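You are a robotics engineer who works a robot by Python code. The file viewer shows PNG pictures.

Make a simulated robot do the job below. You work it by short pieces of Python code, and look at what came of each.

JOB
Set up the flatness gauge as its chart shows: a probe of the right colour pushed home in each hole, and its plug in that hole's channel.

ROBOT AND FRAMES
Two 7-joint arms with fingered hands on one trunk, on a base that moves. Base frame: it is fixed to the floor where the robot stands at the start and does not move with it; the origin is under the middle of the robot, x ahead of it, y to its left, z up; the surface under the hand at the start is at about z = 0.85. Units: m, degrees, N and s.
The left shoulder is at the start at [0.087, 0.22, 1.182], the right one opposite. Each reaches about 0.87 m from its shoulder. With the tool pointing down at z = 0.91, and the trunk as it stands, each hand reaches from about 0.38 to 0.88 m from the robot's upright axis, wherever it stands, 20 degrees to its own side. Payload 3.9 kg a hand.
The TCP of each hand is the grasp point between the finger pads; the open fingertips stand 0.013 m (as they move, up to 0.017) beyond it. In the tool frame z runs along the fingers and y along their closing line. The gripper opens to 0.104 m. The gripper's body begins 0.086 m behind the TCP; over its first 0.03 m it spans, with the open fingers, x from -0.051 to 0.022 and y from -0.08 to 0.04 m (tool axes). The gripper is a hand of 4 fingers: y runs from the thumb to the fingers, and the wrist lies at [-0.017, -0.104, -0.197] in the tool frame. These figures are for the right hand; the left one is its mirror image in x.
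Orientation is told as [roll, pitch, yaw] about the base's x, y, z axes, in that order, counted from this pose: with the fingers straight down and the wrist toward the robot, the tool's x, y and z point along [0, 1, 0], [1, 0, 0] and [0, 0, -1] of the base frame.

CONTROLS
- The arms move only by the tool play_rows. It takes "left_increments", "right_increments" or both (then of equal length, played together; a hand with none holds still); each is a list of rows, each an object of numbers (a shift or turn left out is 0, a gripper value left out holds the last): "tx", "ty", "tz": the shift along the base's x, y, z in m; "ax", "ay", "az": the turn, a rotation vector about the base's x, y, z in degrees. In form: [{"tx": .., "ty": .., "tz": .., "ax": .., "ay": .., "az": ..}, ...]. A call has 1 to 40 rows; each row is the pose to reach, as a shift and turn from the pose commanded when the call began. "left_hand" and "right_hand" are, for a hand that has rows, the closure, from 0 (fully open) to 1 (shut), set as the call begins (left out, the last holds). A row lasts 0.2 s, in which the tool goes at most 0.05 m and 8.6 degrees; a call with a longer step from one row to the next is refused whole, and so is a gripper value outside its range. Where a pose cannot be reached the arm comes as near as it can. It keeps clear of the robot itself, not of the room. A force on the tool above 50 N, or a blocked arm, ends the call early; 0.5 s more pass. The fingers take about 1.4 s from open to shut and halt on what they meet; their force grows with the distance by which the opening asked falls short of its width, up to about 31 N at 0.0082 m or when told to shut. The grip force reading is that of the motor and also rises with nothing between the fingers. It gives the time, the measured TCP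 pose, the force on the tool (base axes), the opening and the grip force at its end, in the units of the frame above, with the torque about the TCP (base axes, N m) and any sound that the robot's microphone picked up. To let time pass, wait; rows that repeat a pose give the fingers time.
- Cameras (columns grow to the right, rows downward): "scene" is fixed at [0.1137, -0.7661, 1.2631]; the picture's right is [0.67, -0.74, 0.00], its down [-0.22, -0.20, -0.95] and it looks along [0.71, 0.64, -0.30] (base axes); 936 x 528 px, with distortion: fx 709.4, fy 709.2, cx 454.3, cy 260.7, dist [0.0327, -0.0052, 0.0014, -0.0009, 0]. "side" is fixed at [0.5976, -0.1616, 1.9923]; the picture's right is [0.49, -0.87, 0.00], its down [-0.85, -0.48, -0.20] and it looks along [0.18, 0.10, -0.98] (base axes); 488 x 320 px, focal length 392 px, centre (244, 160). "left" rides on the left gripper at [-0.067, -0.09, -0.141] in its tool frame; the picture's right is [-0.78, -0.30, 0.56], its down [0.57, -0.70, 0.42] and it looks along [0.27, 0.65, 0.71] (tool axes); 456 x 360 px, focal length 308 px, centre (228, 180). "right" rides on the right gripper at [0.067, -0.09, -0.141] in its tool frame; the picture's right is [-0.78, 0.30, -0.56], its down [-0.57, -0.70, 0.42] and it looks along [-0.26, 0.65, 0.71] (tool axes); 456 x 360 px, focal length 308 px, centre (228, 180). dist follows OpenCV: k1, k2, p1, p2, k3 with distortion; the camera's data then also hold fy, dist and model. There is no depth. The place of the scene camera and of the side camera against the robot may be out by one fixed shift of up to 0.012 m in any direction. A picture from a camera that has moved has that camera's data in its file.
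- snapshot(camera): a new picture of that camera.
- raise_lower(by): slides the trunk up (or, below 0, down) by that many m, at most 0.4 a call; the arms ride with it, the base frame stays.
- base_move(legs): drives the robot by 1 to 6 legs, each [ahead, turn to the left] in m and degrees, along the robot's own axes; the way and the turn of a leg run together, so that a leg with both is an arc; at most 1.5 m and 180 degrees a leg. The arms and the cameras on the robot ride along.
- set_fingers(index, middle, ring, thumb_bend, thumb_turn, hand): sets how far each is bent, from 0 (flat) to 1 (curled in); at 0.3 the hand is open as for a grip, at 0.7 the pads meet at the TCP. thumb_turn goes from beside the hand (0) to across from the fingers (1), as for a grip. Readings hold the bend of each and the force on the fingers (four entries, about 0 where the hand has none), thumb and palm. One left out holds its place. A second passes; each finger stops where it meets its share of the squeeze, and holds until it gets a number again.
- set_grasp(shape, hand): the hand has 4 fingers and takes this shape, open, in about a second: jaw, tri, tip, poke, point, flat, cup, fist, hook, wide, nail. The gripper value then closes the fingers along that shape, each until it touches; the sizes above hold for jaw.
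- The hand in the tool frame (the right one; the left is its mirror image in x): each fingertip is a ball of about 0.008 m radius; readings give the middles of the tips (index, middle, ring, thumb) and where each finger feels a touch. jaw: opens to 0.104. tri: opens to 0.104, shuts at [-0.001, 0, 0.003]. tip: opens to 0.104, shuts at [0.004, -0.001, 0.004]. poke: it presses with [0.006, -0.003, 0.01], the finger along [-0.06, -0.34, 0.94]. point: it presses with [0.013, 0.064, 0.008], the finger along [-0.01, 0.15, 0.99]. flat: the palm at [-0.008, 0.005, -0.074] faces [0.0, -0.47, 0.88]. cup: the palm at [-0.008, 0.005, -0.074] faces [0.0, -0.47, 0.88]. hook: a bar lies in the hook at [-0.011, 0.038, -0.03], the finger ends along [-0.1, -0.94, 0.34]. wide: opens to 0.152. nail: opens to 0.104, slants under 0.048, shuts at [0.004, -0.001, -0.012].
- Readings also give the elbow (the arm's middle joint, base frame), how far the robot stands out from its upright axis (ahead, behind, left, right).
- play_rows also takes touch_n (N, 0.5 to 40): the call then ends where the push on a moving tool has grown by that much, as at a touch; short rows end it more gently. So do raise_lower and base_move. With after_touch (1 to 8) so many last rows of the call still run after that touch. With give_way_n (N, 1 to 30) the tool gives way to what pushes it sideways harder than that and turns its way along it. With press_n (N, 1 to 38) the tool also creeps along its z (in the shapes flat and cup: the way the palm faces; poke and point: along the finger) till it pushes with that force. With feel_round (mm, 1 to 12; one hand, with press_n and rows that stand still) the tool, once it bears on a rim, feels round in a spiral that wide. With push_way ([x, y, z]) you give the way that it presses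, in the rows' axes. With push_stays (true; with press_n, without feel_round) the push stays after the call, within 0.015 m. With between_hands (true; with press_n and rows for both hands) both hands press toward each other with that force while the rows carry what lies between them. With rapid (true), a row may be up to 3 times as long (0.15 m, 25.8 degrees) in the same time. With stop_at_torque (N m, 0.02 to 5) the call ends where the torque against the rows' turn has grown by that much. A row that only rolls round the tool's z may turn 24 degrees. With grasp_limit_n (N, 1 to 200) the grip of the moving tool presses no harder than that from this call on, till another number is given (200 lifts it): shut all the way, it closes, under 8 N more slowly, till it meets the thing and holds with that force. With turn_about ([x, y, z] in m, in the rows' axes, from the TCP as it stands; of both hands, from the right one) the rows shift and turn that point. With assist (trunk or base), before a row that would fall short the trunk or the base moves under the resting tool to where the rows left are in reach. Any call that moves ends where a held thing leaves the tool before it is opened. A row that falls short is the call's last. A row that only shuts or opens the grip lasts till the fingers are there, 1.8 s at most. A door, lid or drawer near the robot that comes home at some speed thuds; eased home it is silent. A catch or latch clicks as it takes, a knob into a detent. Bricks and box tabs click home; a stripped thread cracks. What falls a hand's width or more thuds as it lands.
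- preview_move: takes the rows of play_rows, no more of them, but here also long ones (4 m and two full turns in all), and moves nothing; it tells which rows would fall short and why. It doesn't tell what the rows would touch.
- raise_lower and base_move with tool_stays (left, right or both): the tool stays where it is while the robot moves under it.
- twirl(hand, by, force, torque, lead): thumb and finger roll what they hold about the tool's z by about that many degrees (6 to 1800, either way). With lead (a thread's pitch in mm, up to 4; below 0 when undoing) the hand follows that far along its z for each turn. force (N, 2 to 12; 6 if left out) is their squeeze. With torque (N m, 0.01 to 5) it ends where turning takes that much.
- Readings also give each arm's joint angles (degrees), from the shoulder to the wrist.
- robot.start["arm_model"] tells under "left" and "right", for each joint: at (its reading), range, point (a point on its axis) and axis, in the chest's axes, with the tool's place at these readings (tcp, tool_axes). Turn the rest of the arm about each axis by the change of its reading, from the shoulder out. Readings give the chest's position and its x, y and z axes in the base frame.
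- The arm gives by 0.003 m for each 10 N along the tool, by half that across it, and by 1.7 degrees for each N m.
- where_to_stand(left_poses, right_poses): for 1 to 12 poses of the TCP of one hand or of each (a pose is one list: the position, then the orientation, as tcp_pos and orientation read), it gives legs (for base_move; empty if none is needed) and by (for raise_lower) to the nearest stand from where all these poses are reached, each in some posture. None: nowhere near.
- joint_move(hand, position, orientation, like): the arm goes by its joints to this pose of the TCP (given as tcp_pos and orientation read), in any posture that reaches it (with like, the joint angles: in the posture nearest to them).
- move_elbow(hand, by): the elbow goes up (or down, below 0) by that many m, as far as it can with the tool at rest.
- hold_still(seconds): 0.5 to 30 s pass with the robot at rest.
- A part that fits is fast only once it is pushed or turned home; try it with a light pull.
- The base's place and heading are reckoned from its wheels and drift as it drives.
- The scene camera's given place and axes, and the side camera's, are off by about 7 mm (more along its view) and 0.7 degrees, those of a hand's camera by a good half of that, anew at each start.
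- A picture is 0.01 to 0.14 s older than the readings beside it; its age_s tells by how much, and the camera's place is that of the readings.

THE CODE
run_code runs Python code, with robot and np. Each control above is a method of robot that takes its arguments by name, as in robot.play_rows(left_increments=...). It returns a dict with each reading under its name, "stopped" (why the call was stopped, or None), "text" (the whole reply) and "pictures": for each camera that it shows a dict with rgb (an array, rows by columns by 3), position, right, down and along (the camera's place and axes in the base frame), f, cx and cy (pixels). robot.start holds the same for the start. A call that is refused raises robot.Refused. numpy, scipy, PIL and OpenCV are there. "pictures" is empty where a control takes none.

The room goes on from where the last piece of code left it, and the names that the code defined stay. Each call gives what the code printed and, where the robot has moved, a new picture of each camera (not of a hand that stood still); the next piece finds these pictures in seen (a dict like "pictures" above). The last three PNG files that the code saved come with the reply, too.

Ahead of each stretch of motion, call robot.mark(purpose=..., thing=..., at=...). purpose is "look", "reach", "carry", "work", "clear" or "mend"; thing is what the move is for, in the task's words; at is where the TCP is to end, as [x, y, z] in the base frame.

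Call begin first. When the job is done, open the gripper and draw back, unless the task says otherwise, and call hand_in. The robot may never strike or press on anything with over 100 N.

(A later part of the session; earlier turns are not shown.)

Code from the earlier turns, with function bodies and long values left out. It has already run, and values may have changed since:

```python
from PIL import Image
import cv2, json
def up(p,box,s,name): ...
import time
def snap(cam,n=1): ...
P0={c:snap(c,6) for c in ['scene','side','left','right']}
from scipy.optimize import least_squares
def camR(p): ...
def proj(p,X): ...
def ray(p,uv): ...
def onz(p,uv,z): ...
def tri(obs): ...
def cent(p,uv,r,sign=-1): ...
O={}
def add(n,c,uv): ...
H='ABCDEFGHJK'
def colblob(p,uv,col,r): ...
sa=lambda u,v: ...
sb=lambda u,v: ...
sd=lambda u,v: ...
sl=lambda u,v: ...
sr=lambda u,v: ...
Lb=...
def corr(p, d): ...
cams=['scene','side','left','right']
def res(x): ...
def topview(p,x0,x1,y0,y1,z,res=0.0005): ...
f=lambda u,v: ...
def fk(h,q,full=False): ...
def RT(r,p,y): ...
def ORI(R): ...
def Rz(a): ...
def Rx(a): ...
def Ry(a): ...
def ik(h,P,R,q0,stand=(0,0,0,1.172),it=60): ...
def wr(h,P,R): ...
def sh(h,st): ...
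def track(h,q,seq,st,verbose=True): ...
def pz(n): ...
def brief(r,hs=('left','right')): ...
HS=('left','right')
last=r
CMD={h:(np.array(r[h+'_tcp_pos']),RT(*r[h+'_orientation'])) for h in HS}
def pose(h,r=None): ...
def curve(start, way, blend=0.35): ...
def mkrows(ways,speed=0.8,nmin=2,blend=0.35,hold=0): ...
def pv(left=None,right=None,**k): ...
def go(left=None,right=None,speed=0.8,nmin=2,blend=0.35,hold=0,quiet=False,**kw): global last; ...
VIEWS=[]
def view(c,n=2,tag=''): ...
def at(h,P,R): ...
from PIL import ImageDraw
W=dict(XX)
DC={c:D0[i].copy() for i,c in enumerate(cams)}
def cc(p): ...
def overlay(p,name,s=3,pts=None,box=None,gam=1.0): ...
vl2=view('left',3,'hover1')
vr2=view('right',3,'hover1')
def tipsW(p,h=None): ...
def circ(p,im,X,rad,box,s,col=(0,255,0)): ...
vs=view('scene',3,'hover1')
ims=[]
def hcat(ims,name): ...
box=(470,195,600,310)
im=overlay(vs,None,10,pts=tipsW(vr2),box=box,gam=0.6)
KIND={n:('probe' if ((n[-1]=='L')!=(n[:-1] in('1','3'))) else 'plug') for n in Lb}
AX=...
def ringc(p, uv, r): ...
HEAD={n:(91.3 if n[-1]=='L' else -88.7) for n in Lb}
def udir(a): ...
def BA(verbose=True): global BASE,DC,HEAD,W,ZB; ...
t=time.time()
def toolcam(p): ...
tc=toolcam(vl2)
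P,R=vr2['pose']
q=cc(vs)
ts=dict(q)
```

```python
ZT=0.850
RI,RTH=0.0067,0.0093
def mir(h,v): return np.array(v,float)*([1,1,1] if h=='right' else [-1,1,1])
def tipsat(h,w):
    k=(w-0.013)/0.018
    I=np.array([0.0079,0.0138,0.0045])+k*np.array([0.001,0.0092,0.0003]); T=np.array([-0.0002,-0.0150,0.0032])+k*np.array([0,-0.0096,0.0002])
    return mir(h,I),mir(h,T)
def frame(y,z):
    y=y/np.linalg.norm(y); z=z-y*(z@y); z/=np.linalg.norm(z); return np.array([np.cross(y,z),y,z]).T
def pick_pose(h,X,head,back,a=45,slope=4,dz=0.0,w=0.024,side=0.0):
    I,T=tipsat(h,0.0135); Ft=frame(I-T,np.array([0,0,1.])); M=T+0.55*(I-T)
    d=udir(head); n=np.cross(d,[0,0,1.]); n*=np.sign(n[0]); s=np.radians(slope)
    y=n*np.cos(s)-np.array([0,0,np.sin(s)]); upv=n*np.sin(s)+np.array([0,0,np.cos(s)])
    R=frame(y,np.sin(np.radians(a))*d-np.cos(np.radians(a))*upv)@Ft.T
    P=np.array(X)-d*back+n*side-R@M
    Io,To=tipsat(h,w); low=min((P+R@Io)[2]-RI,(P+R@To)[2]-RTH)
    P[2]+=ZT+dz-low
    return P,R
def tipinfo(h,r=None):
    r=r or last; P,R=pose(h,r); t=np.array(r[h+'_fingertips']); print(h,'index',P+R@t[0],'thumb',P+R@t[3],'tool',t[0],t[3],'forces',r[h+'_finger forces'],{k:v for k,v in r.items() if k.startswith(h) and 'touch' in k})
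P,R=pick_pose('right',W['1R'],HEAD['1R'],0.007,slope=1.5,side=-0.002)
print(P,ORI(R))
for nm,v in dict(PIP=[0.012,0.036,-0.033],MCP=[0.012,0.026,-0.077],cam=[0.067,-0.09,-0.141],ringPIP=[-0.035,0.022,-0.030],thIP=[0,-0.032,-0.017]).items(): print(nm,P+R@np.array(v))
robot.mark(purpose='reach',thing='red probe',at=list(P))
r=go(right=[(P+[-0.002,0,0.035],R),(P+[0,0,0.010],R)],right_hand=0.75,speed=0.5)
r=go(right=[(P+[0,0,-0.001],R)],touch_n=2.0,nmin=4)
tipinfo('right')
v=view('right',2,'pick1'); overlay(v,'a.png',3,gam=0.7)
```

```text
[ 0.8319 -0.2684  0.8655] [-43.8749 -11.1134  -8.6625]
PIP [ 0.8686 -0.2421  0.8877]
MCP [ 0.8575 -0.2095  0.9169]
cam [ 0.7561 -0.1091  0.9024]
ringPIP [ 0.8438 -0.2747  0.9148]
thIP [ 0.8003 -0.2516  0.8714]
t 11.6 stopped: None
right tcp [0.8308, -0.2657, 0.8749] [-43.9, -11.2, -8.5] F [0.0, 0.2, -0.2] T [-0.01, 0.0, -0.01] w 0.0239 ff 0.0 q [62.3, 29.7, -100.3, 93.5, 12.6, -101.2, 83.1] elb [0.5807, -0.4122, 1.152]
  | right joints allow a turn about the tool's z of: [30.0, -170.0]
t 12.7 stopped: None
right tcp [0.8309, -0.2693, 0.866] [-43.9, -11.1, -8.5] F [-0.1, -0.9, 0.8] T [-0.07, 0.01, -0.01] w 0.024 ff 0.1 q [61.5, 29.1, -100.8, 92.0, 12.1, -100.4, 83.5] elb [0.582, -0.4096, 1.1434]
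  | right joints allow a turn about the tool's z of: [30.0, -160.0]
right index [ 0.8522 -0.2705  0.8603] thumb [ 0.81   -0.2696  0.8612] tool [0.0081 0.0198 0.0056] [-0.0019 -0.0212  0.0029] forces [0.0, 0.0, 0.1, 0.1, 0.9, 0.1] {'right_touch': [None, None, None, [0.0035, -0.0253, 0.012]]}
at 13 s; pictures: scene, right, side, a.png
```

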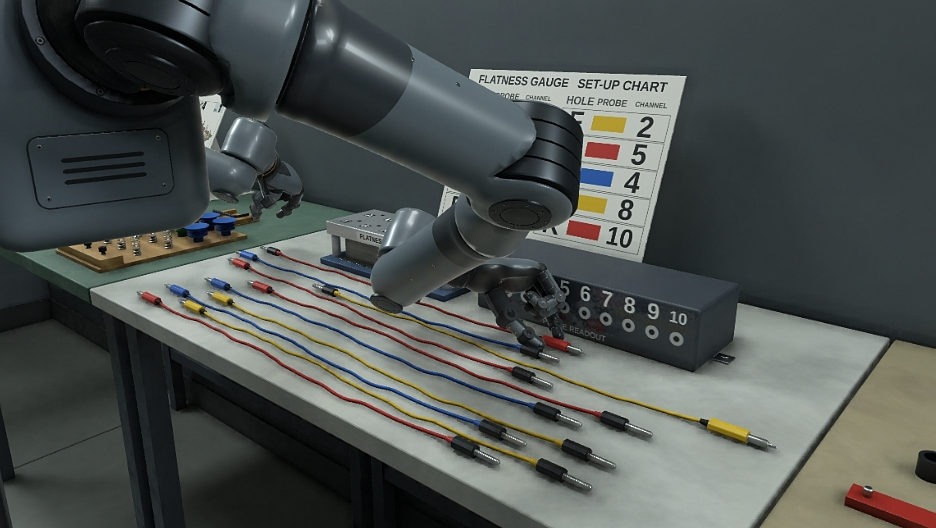

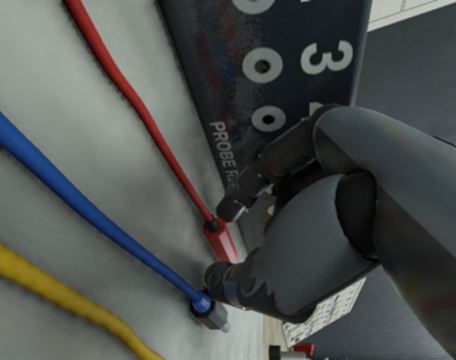

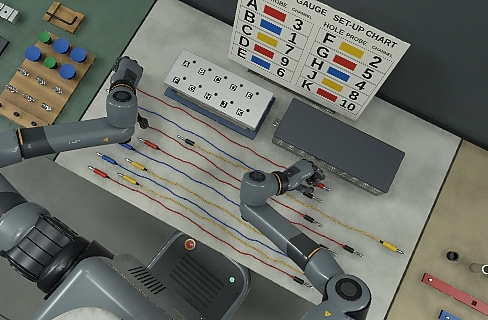

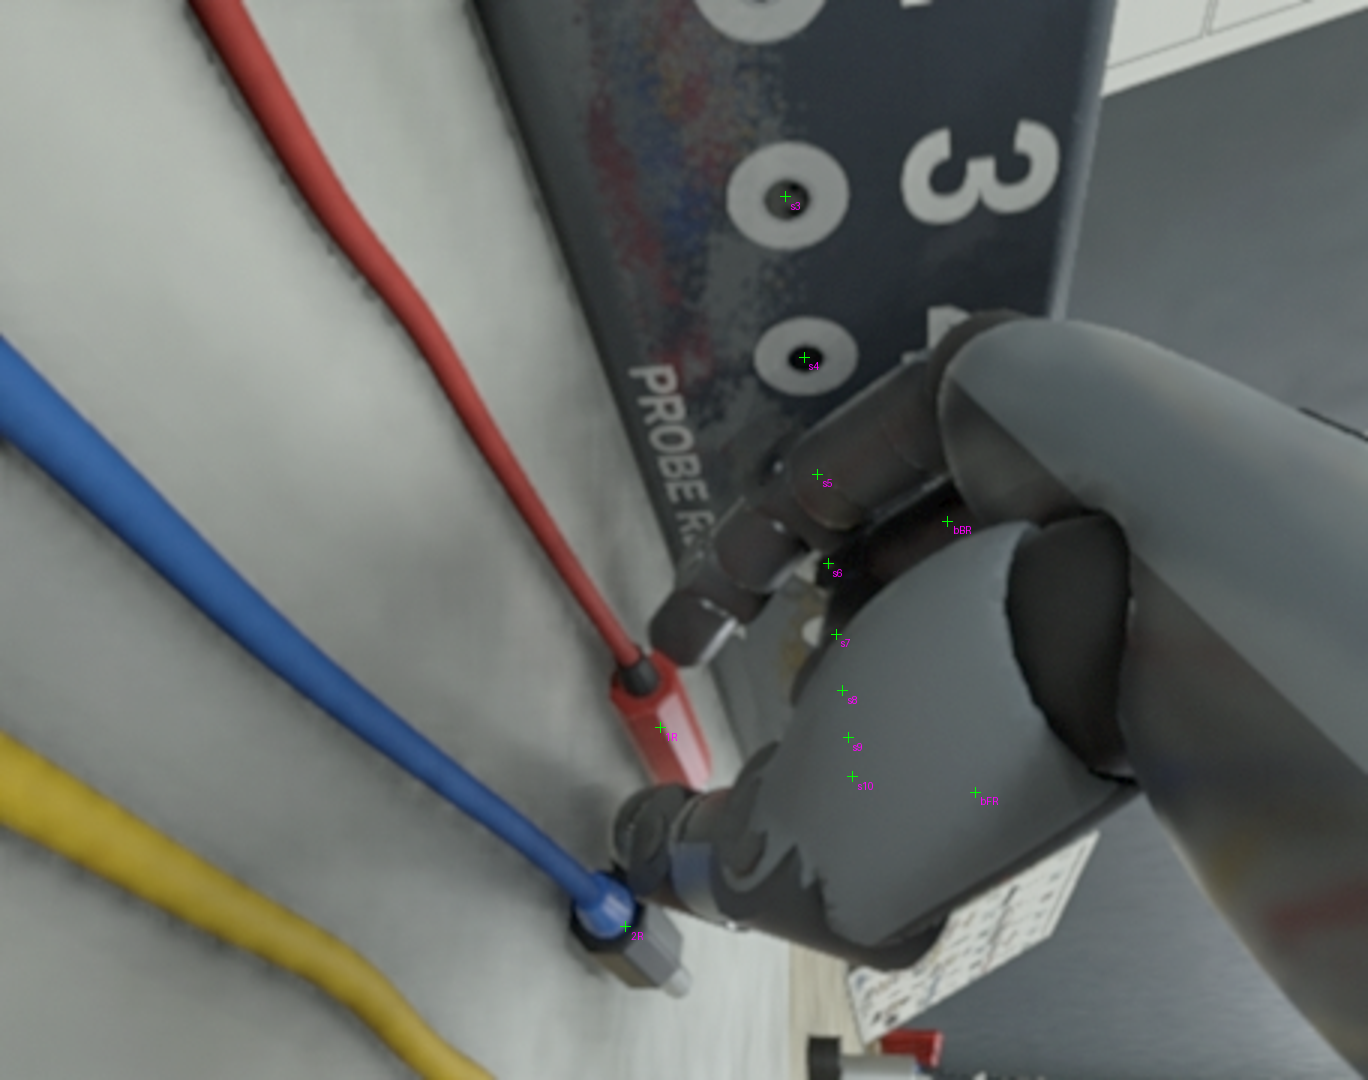

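```python
P,R=pose('right'); t=np.array(last['right_fingertips']); Tw=P+R@t[3]
print('contact',P+R@np.array(last['right_touch'][3]))
Rn=Ry(5.5)@R; Pn=Tw+[0.0025,0,-0.0007]-Rn@t[3]
Pc,Rc=CMD['right']; Pn=Pn+(Pc-P)*0
print('index',Pn+Rn@t[0],'PIP',Pn+Rn@[0.012,0.036,-0.033])
r=go(right=[(Pn+(Pc-P),Rn)],nmin=2,quiet=True); tipinfo('right')
r=go(right=[CMD['right']],nmin=3,right_hand=1.0,grasp_limit_n=20); tipinfo('right')
v=view('right',2,'grip1'); overlay(v,'a.png',5,box=(150,170,330,340),gam=0.7)
```

```text
contact [ 0.8076 -0.2717  0.8503]
index [ 0.8545 -0.2705  0.8556] PIP [ 0.8724 -0.2429  0.8818]
right index [ 0.8527 -0.2682  0.8605] thumb [ 0.8134 -0.2663  0.8615] tool [0.0072 0.0172 0.0042] [ 0.0007 -0.0216  0.0032] forces [6.5, 0.0, 0.0, 0.0, 0.0, 0.1] {'right_touch': [[0.0135, 0.019, 0.0128], None, None, None]}
t 15.5 stopped: None
right tcp [0.834, -0.2665, 0.8685] [-44.8, -6.2, -8.6] F [2.0, -0.3, 8.1] T [-0.09, 0.0, -0.03] w 0.0044 ff 20.5 q [62.3, 28.5, -98.9, 90.6, 16.4, -99.2, 78.6] elb [0.5824, -0.4042, 1.1485]
  | right joints allow a turn about the tool's z of: [30.0, -150.0]
right index [ 0.8378 -0.2636  0.8628] thumb [ 0.828  -0.2698  0.8729] tool [0.0067 0.0027 0.0019] [-0.0064 -0.0049 -0.0006] forces [14.3, 0.0, 0.0, 0.0, 14.7, 0.0] {'right_touch': [[0.0048, 0.0003, 0.006], None, None, [-0.003, -0.0067, 0.009]]}
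at 15 s; pictures: scene, right, side, a.png
```

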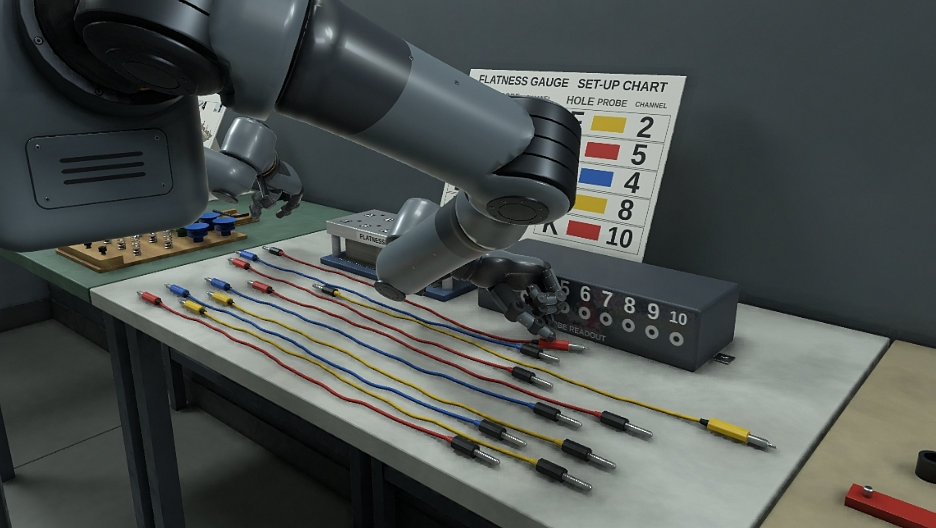

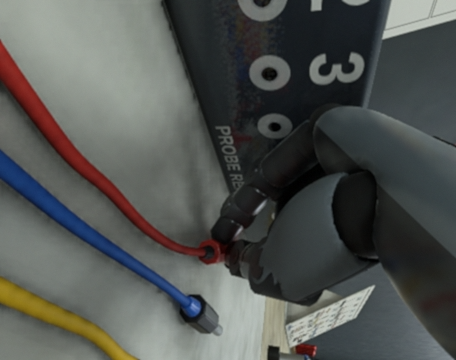

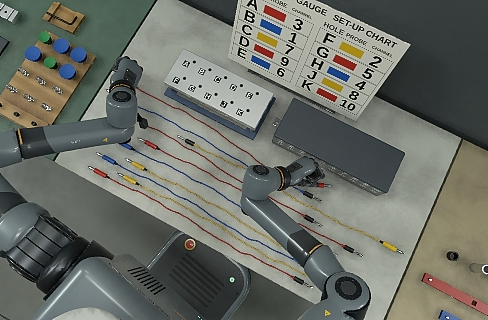

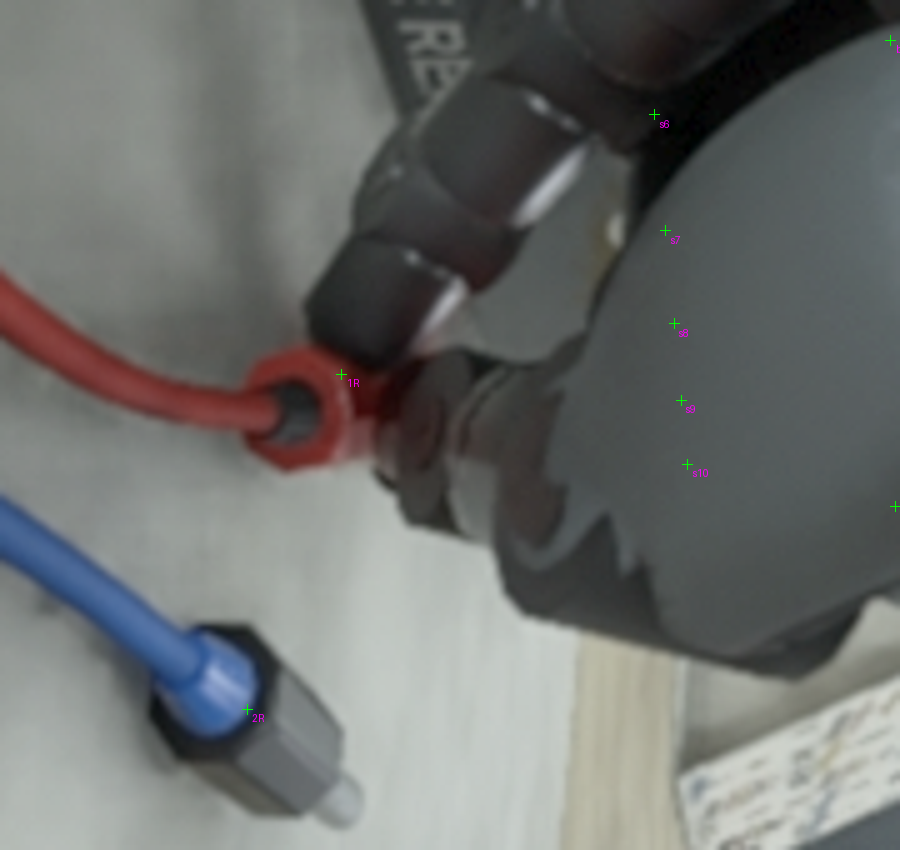

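```python
robot.mark(purpose='mend',thing='red probe',at=[0.80,-0.265,0.915])
P,R=CMD['right']
r=go(right=[(P+[0,0,0.012],R),(np.array([0.80,-0.265,0.915]),R)],right_hand=0.8,speed=0.5,quiet=True)
r=robot.set_grasp(shape='nail',hand='right'); last=r
print(r['right_fingertips'],r['right_grip_width'],r['right_bend'])
r=go(right=[CMD['right']],nmin=3,right_hand=0.75); tipinfo('right'); print(r['right_fingertips'],r['right_bend'])
v=view('right',3,'nail'); vs=view('scene',3,'nail')
box=(460,215,600,375); im=overlay(vs,None,7,pts=tipsW(v),box=box,gam=0.6); im.save('a.png')
overlay(v,'b.png',4,pts=tipsW(v),box=(60,100,340,360),gam=0.6)
```

```text
[[0.012, 0.0583, 0.003], [-0.0116, -0.0042, -0.0457], [-0.0301, -0.0073, -0.054], [0.0009, -0.0588, 0.0005]] 0.0968 [0.31, 0.93, 0.95, 0.36, 0.98]
t 20.1 stopped: None
right tcp [0.799, -0.2631, 0.915] [-44.7, -5.8, -8.5] F [-0.2, 0.4, 0.1] T [-0.02, -0.01, 0.01] w 0.0267 ff 0.0 q [63.5, 34.5, -96.2, 105.1, 17.4, -107.8, 78.2] elb [0.5783, -0.4302, 1.1676]
  | right joints allow a turn about the tool's z of: [90.0, -190.0]
right index [ 0.8204 -0.2519  0.9187] thumb [ 0.7785 -0.2502  0.9208] tool [ 0.0089  0.0198 -0.0112] [ 0.0013 -0.0215 -0.0125] forces [0.0, 0.1, 0.0, 0.0, 0.0, 0.0] {}
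[[0.0089, 0.0198, -0.0112], [-0.0116, -0.0042, -0.0457], [-0.0301, -0.0073, -0.054], [0.0013, -0.0215, -0.0125]] [0.71, 0.93, 0.95, 0.5, 1.0]
at 20 s; pictures: scene, right, side, a.png, b.png
```

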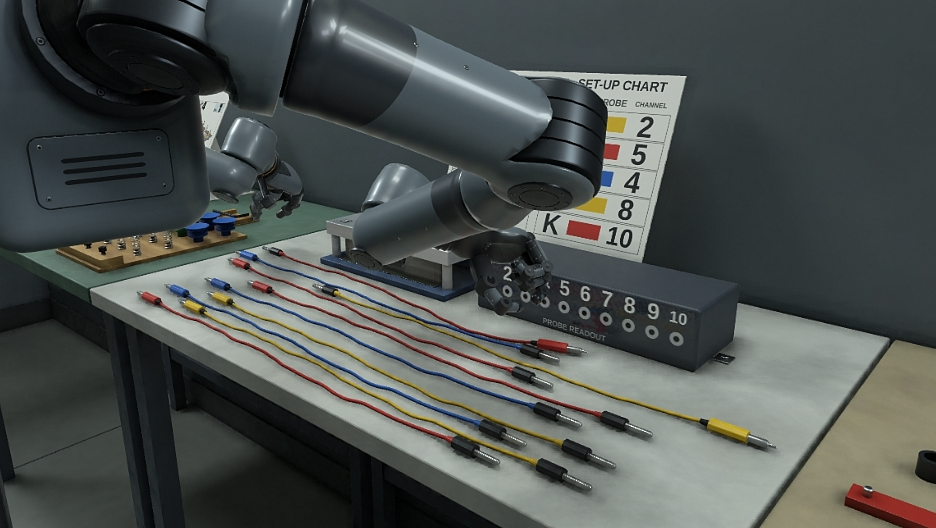

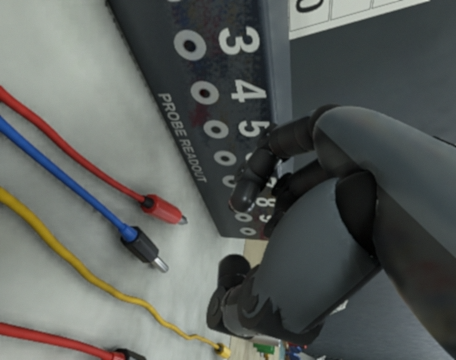

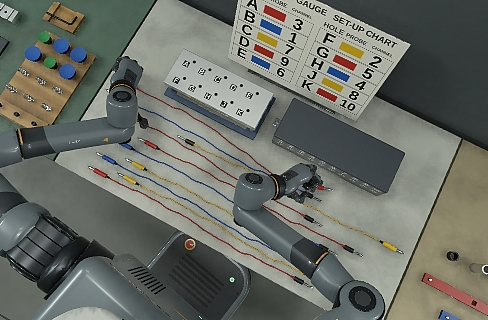

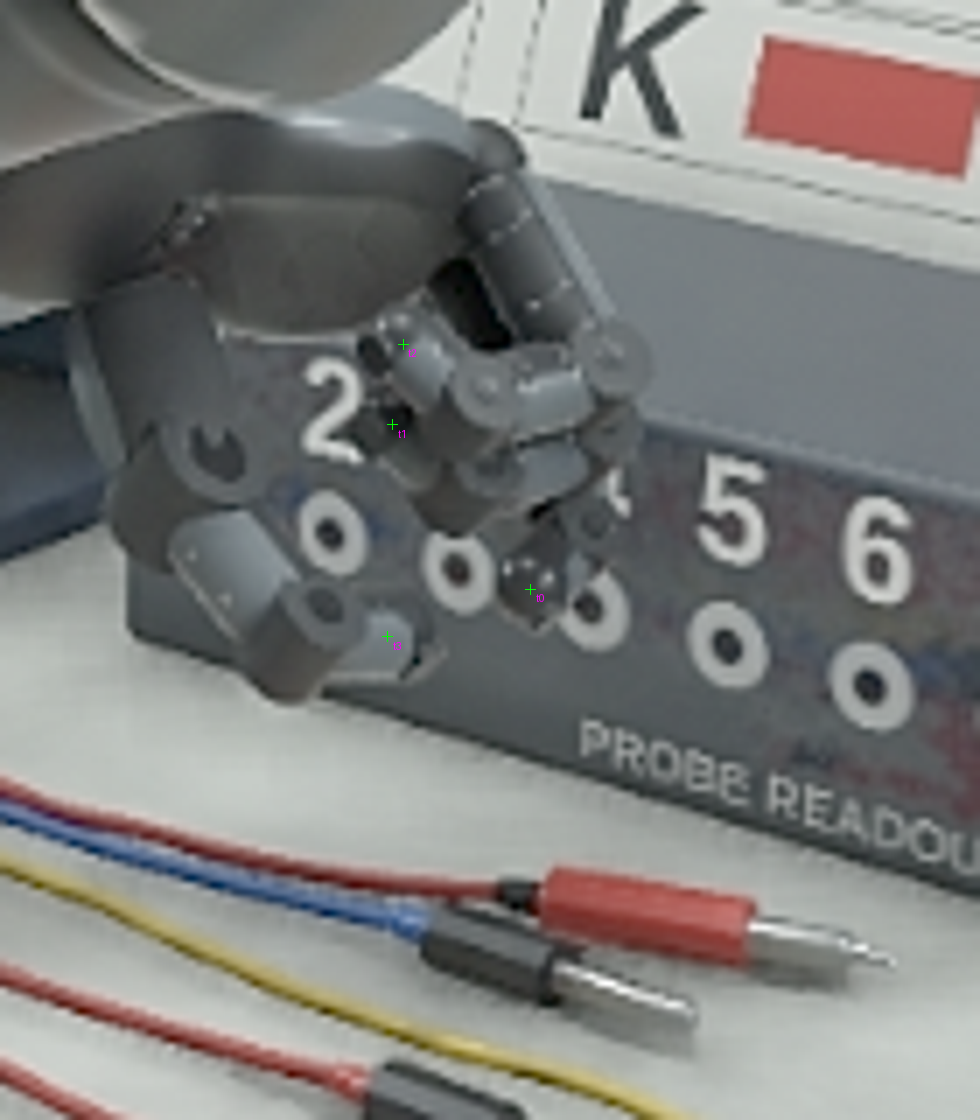

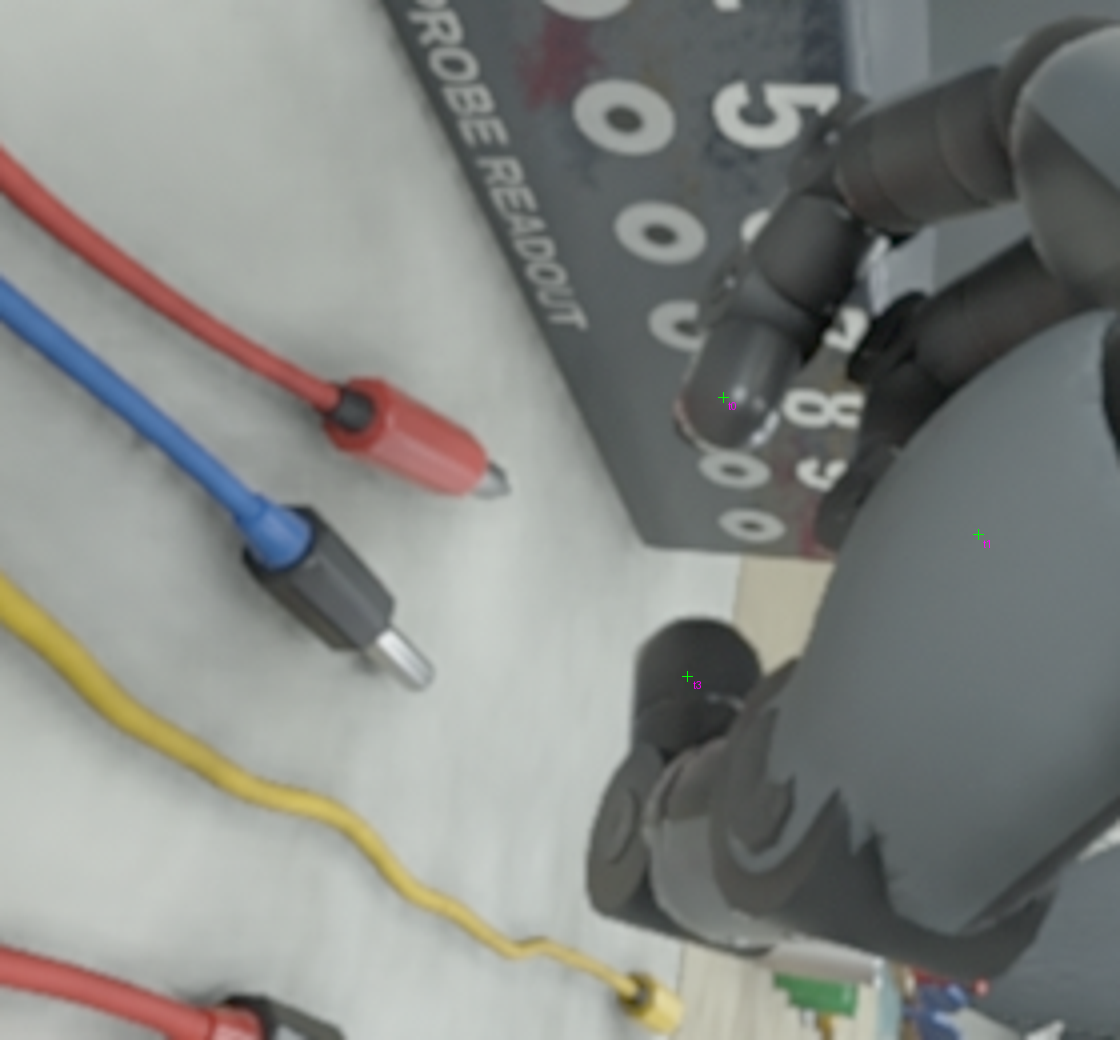

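```python
def fingers(h,**k):
    global last
    last=robot.set_fingers(hand=h,**k); r=last
    print(h,'w',r[h+'_grip_width'],'ff',r[h+'_finger_force'],'bend',r[h+'_bend'],'F',r[h+'_wrist_force'],'stopped',r['stopped']); tipinfo(h)
    ex=[l for l in r['text'].split('\n') if not any(l.startswith(k) for k in ('left_','right_','time_s','trunk travel','robot x','stands out','chest '))]
    if ex: print('  |',' / '.join(ex))
    return r
r=fingers('right',index=0.61,thumb_bend=0.60,thumb_turn=0.92,middle=1.0,ring=1.0); print(r['right_fingertips'])
v=view('right',3,'align'); vs=view('scene',3,'align')
box=(460,215,600,375); im=overlay(vs,None,7,pts=tipsW(v),box=box,gam=0.6); im.save('a.png')
overlay(v,'b.png',4,pts=tipsW(v),box=(60,100,340,360),gam=0.6)
```

```text
right w 0.0067 ff 0.0 bend [0.75, 1.0, 1.0, 0.55, 0.94] F [0.7, 0.9, -0.9] stopped None
right index [ 0.8054 -0.2539  0.9156] thumb [ 0.7846 -0.2521  0.9075] tool [ 0.007   0.005  -0.0072] [ 0.0103 -0.0165 -0.0021] forces [0.1, 0.1, 0.0, 0.1, 0.1, 0.0] {}
[[0.007, 0.005, -0.0072], [-0.0107, -0.0064, -0.0561], [-0.0299, -0.0098, -0.0606], [0.0103, -0.0165, -0.0021]]
at 21 s; pictures: scene, right, side, a.png, b.png
```

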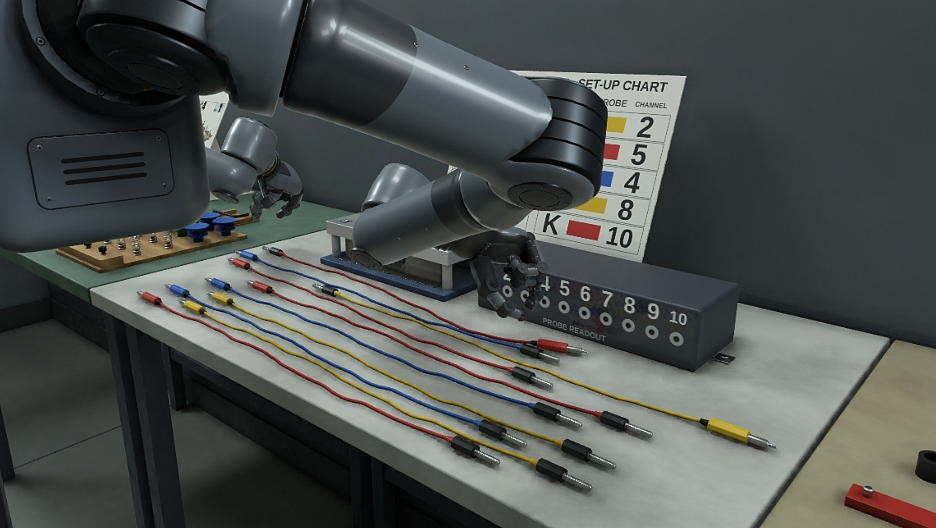

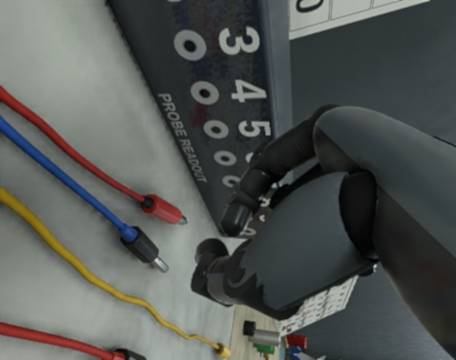

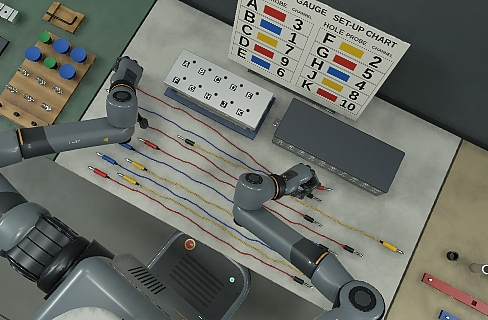

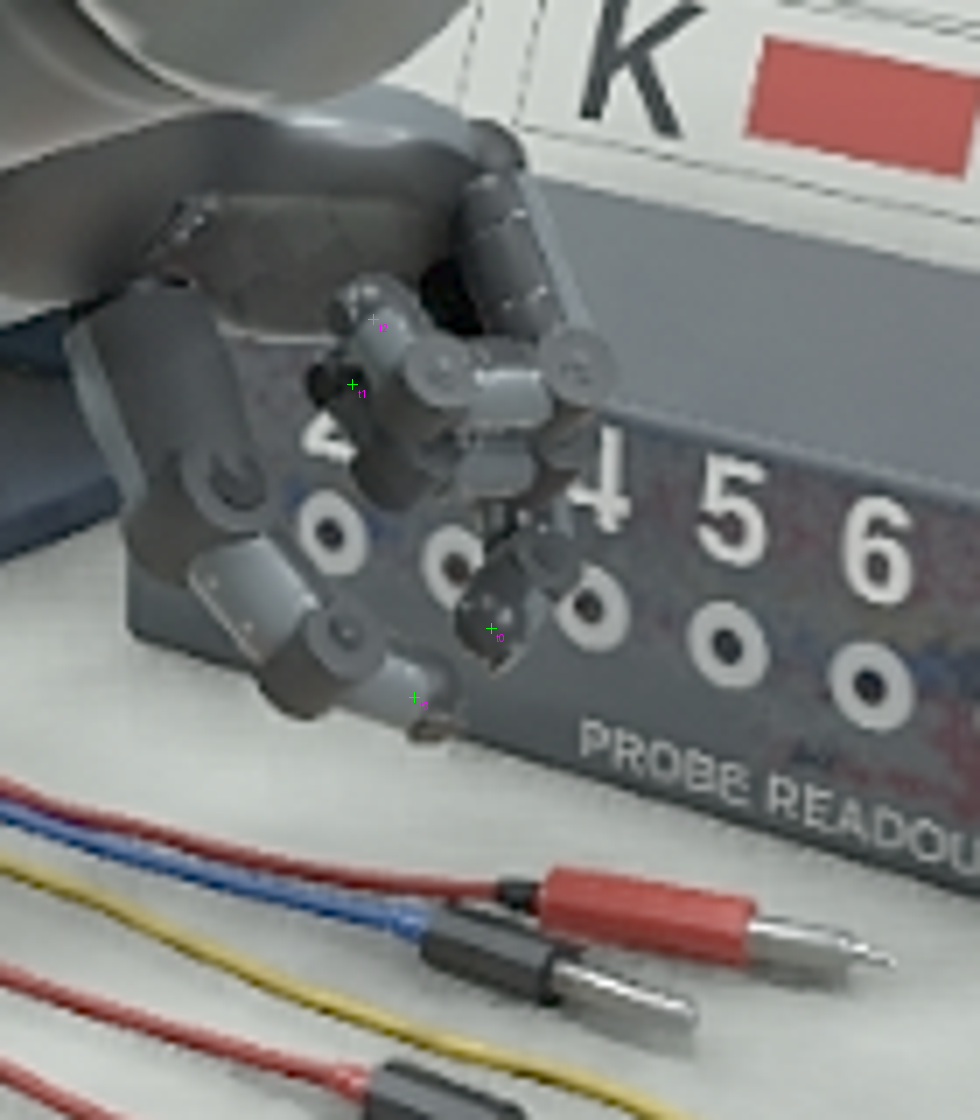

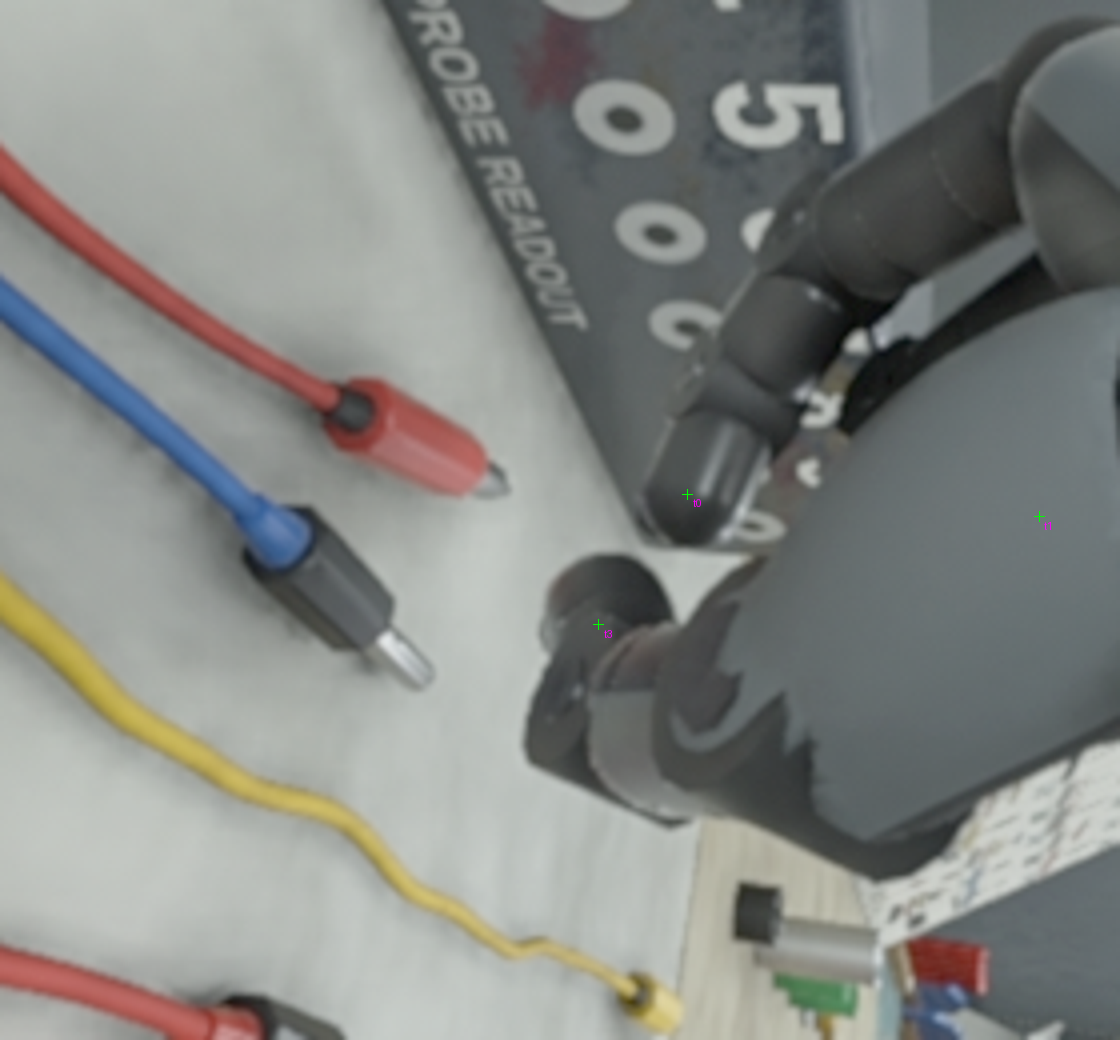

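```python
r=robot.hold_still(seconds=0.5); last=r
print(r['right_bend'],r['right_shape'],r['right_grip_width'],r['right_fingertips'])
```

```text
[0.73, 1.0, 1.0, 0.59, 0.93] fingers 0.0115 [[0.008, 0.0081, -0.0041], [-0.0107, -0.0064, -0.0561], [-0.0299, -0.0098, -0.0606], [0.0112, -0.018, 0.0001]]
at 22 s; pictures: scene, right, side
```

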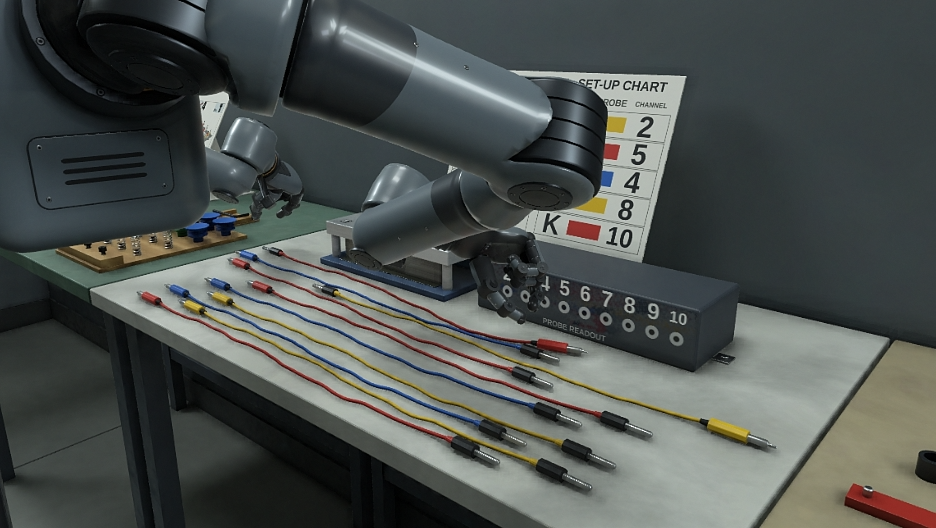

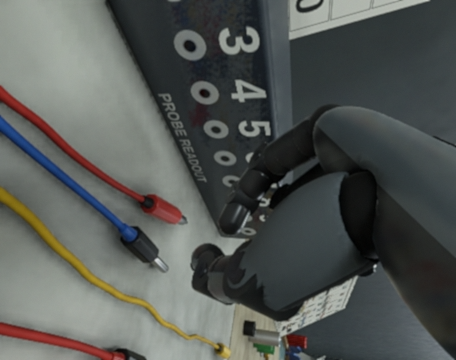

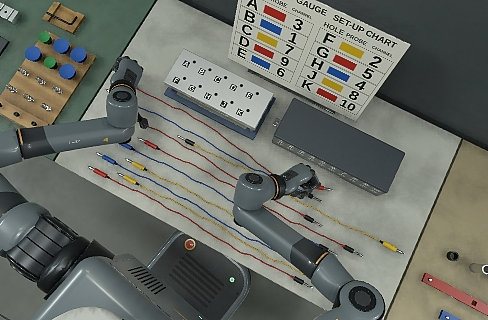

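```python
def endfit(kind,obs,X0,h0,z=None):
    z=ZB if z is None else z
    def f(x):
        return np.concatenate([(proj(cc(p),np.array([x[0],x[1],z])+udir(x[2])*AX[kind][k])[0]-np.array(uv)) for p,k,uv in obs])
    s=least_squares(f,[X0[0],X0[1],h0],x_scale=[.001,.001,1]); print(kind,s.x,np.round(s.fun,1)); return np.array([s.x[0],s.x[1],z]),s.x[2]
AX['plug'].update(rear=-0.014,front=0.014,tip=0.0425,boot=-0.024)
fs=lambda u,v:(460+u/7,215+v/7); fr=lambda u,v:(60+u/4,100+v/4)
NOW={n:(W[n].copy(),HEAD[n]) for n in Lb}
NOW['1R']=endfit('probe',[(vs,'rear',fs(553,895)),(vs,'tip',fs(893,962)),(v,'rear',fr(357,413))],W['1R'],-65)
NOW['2R']=endfit('plug',[(vs,'rear',fs(437,940)),(vs,'tip',fs(698,1018)),(v,'rear',fr(280,540)),(v,'tip',fr(423,678))],W['2R'],-88)
TIPS={'right':(np.array([0.0079,0.0145,0.0045]),np.array([0.0079,-0.0155,0.0032]))}
def ppose(h,X,head,back,a,slope=0,zc=0.859,side=0.0,tips=None):
    I,T=tips or TIPS[h]; Ft=frame(I-T,np.array([0,0,1.])); M=T+0.53*(I-T)
    d=udir(head); n=np.cross(d,[0,0,1.]); n*=np.sign(n[0]); s=np.radians(slope)
    y=n*np.cos(s)-np.array([0,0,np.sin(s)]); upv=n*np.sin(s)+np.array([0,0,np.cos(s)])
    R=frame(y,np.sin(np.radians(a))*d-np.cos(np.radians(a))*upv)@Ft.T
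    C=np.array(X)-d*back+n*side; C[2]=zc
    return C-R@M,R
P,R=ppose('right',*NOW['1R'],0.003,0,zc=0.885)
print(P,ORI(R))
robot.mark(purpose='reach',thing='red probe',at=list(P-[0,0,0.026]))
r=go(right=[(P+[-0.004,0,0.01],R),(P,R)],speed=0.7)
print(r['right_bend'],r['right_fingertips'])
```

```text
probe [  0.8256  -0.2786 -72.534 ] [-0.3  1.3  1.1  0.7 -0.9 -0.5]
plug [  0.7938  -0.2676 -88.5537] [ 0.9 -0.3 -0.1  0.7  0.   0.3 -1.2 -0.5]
[ 0.8265 -0.2835  0.8889] [ 0.     -2.4813 17.466 ]
t 24.5 stopped: None
right tcp [0.8259, -0.2811, 0.89] [0.1, -2.5, 17.3] F [-0.8, 0.1, 0.0] T [0.0, 0.0, -0.02] w 0.0274 ff 0.0 q [55.9, 65.9, -87.5, 113.0, 26.6, -36.0, 65.3] elb [0.4797, -0.5455, 1.2146]
  | right joints allow a turn about the tool's z of: [130.0, -30.0]
[0.61, 1.0, 1.0, 0.61, 0.93] [[0.0079, 0.0188, 0.0037], [-0.0107, -0.0064, -0.0561], [-0.0299, -0.0098, -0.0606], [0.0111, -0.023, 0.0047]]
at 25 s; pictures: scene, right, side
```

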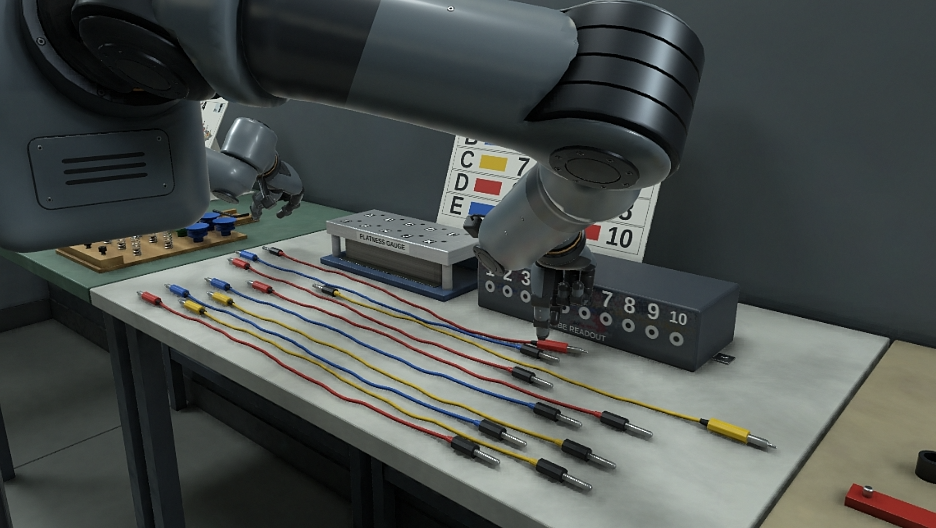

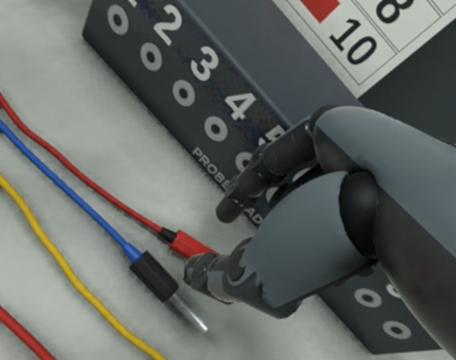

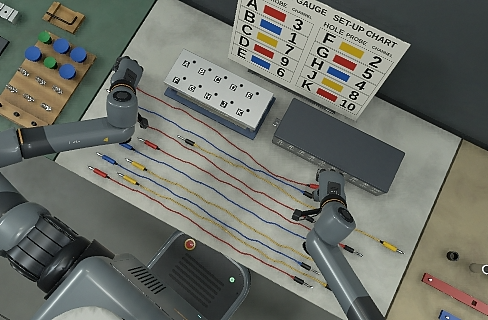

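```python
v=view('right',2,'up1')
r=fingers('right',index=0.605,thumb_bend=0.63,thumb_turn=0.945)
TIPS['right']=(np.array([0.0079,0.0145,0.004]),np.array([0.0079,-0.0155,0.004]))
P,R=ppose('right',*NOW['1R'],-0.002,0,zc=0.858,side=0.001)
r=go(right=[(P+[0,0,0.02],R),(P+[0,0,0.008],R)],speed=0.4,quiet=True); tipinfo('right')
r=go(right=[(P+[0,0,-0.0005],R)],touch_n=2.0,nmin=4); tipinfo('right')
v=view('right',2,'pick2'); overlay(v,'a.png',5,box=(130,170,330,350),gam=0.7)
```

```text
right w 0.0244 ff 0.0 bend [0.6, 1.0, 1.0, 0.63, 0.97] F [-0.4, 0.4, -0.3] stopped None
right index [ 0.8424 -0.2668  0.8869] thumb [ 0.8059 -0.2802  0.8855] tool [0.009  0.0202 0.0042] [ 0.007  -0.0187  0.0039] forces [0.1, 0.0, 0.1, 0.0, 0.1, 0.0] {}
right index [ 0.8433 -0.2715  0.8657] thumb [ 0.8068 -0.2849  0.866 ] tool [0.009  0.0202 0.0042] [ 0.007  -0.0187  0.0039] forces [0.0, 0.0, 0.1, 0.0, 0.0, 0.1] {}
t 27.9 stopped: stopped in row 4 (right hand): the force on the tool changed by as much as was asked; the commanded pose now lies on the row's line, as far along as the tool got
right tcp [0.8287, -0.2865, 0.8641] [-0.1, 0.0, 17.2] F [-0.4, -0.4, 0.5] T [0.0, 0.01, 0.01] w 0.0236 ff 0.3 q [55.7, 62.7, -88.9, 108.5, 28.8, -35.5, 63.1] elb [0.4885, -0.5369, 1.2073]
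  | right joints allow a turn about the tool's z of: [140.0, -20.0] / stopped in row 4 (right hand): the force on the tool changed by as much as was asked; the commanded pose now lies on the row's line, as far along as the tool got
right index [ 0.8453 -0.2719  0.8599] thumb [ 0.8087 -0.2846  0.861 ] tool [0.009  0.0202 0.0042] [ 0.0077 -0.0186  0.0031] forces [0.1, 0.0, 0.0, 0.1, 0.0, 0.0] {}
at 28 s; pictures: scene, right, side, a.png
```

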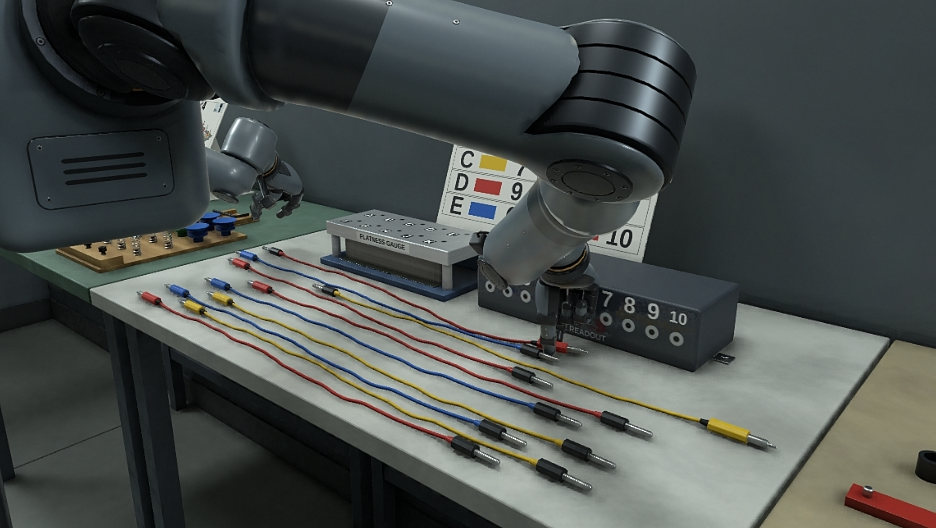

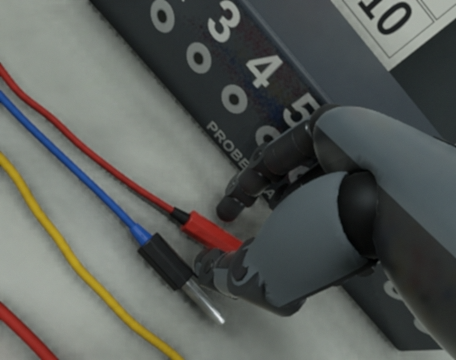

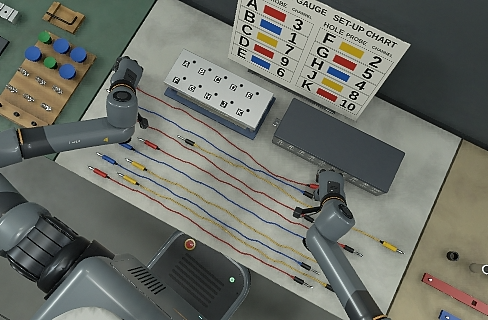

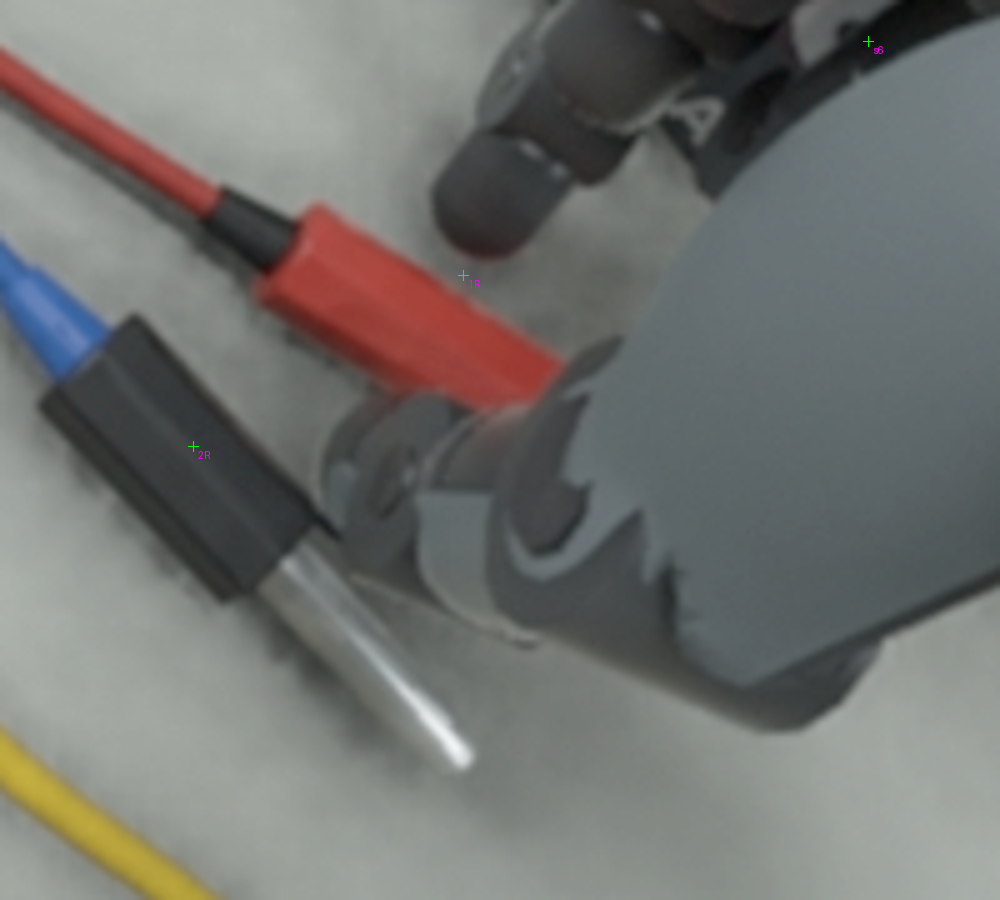

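```python
Pm,Rm=pose('right')
r=go(right=[(Pm+[0,0,-0.0006],Rm)],nmin=1,grasp_limit_n=5,quiet=True); tipinfo('right')
r=fingers('right',index=0.72,thumb_bend=0.72)
v=view('right',2,'grip2'); overlay(v,'a.png',5,box=(130,170,330,350),gam=0.7)
```

```text
right index [ 0.8443 -0.2721  0.8599] thumb [ 0.807  -0.2858  0.8597] tool [0.0093 0.0208 0.0038] [ 0.0072 -0.0189  0.004 ] forces [0.2, 0.0, 0.1, 0.1, 0.0, 0.0] {}
right w 0.0124 ff 1.3 bend [0.62, 1.0, 1.0, 0.66, 0.98] F [-0.2, -0.9, 0.0] stopped None
right index [ 0.8416 -0.2746  0.8585] thumb [ 0.8161 -0.2842  0.8622] tool [0.008  0.0174 0.0054] [ 0.0064 -0.0097  0.0017] forces [2.1, 0.0, 0.0, 0.0, 1.3, 0.0] {'right_touch': [[0.0105, 0.0136, 0.0084], None, None, [0.0068, -0.0024, 0.0039]]}
at 30 s; pictures: scene, right, side, a.png
```

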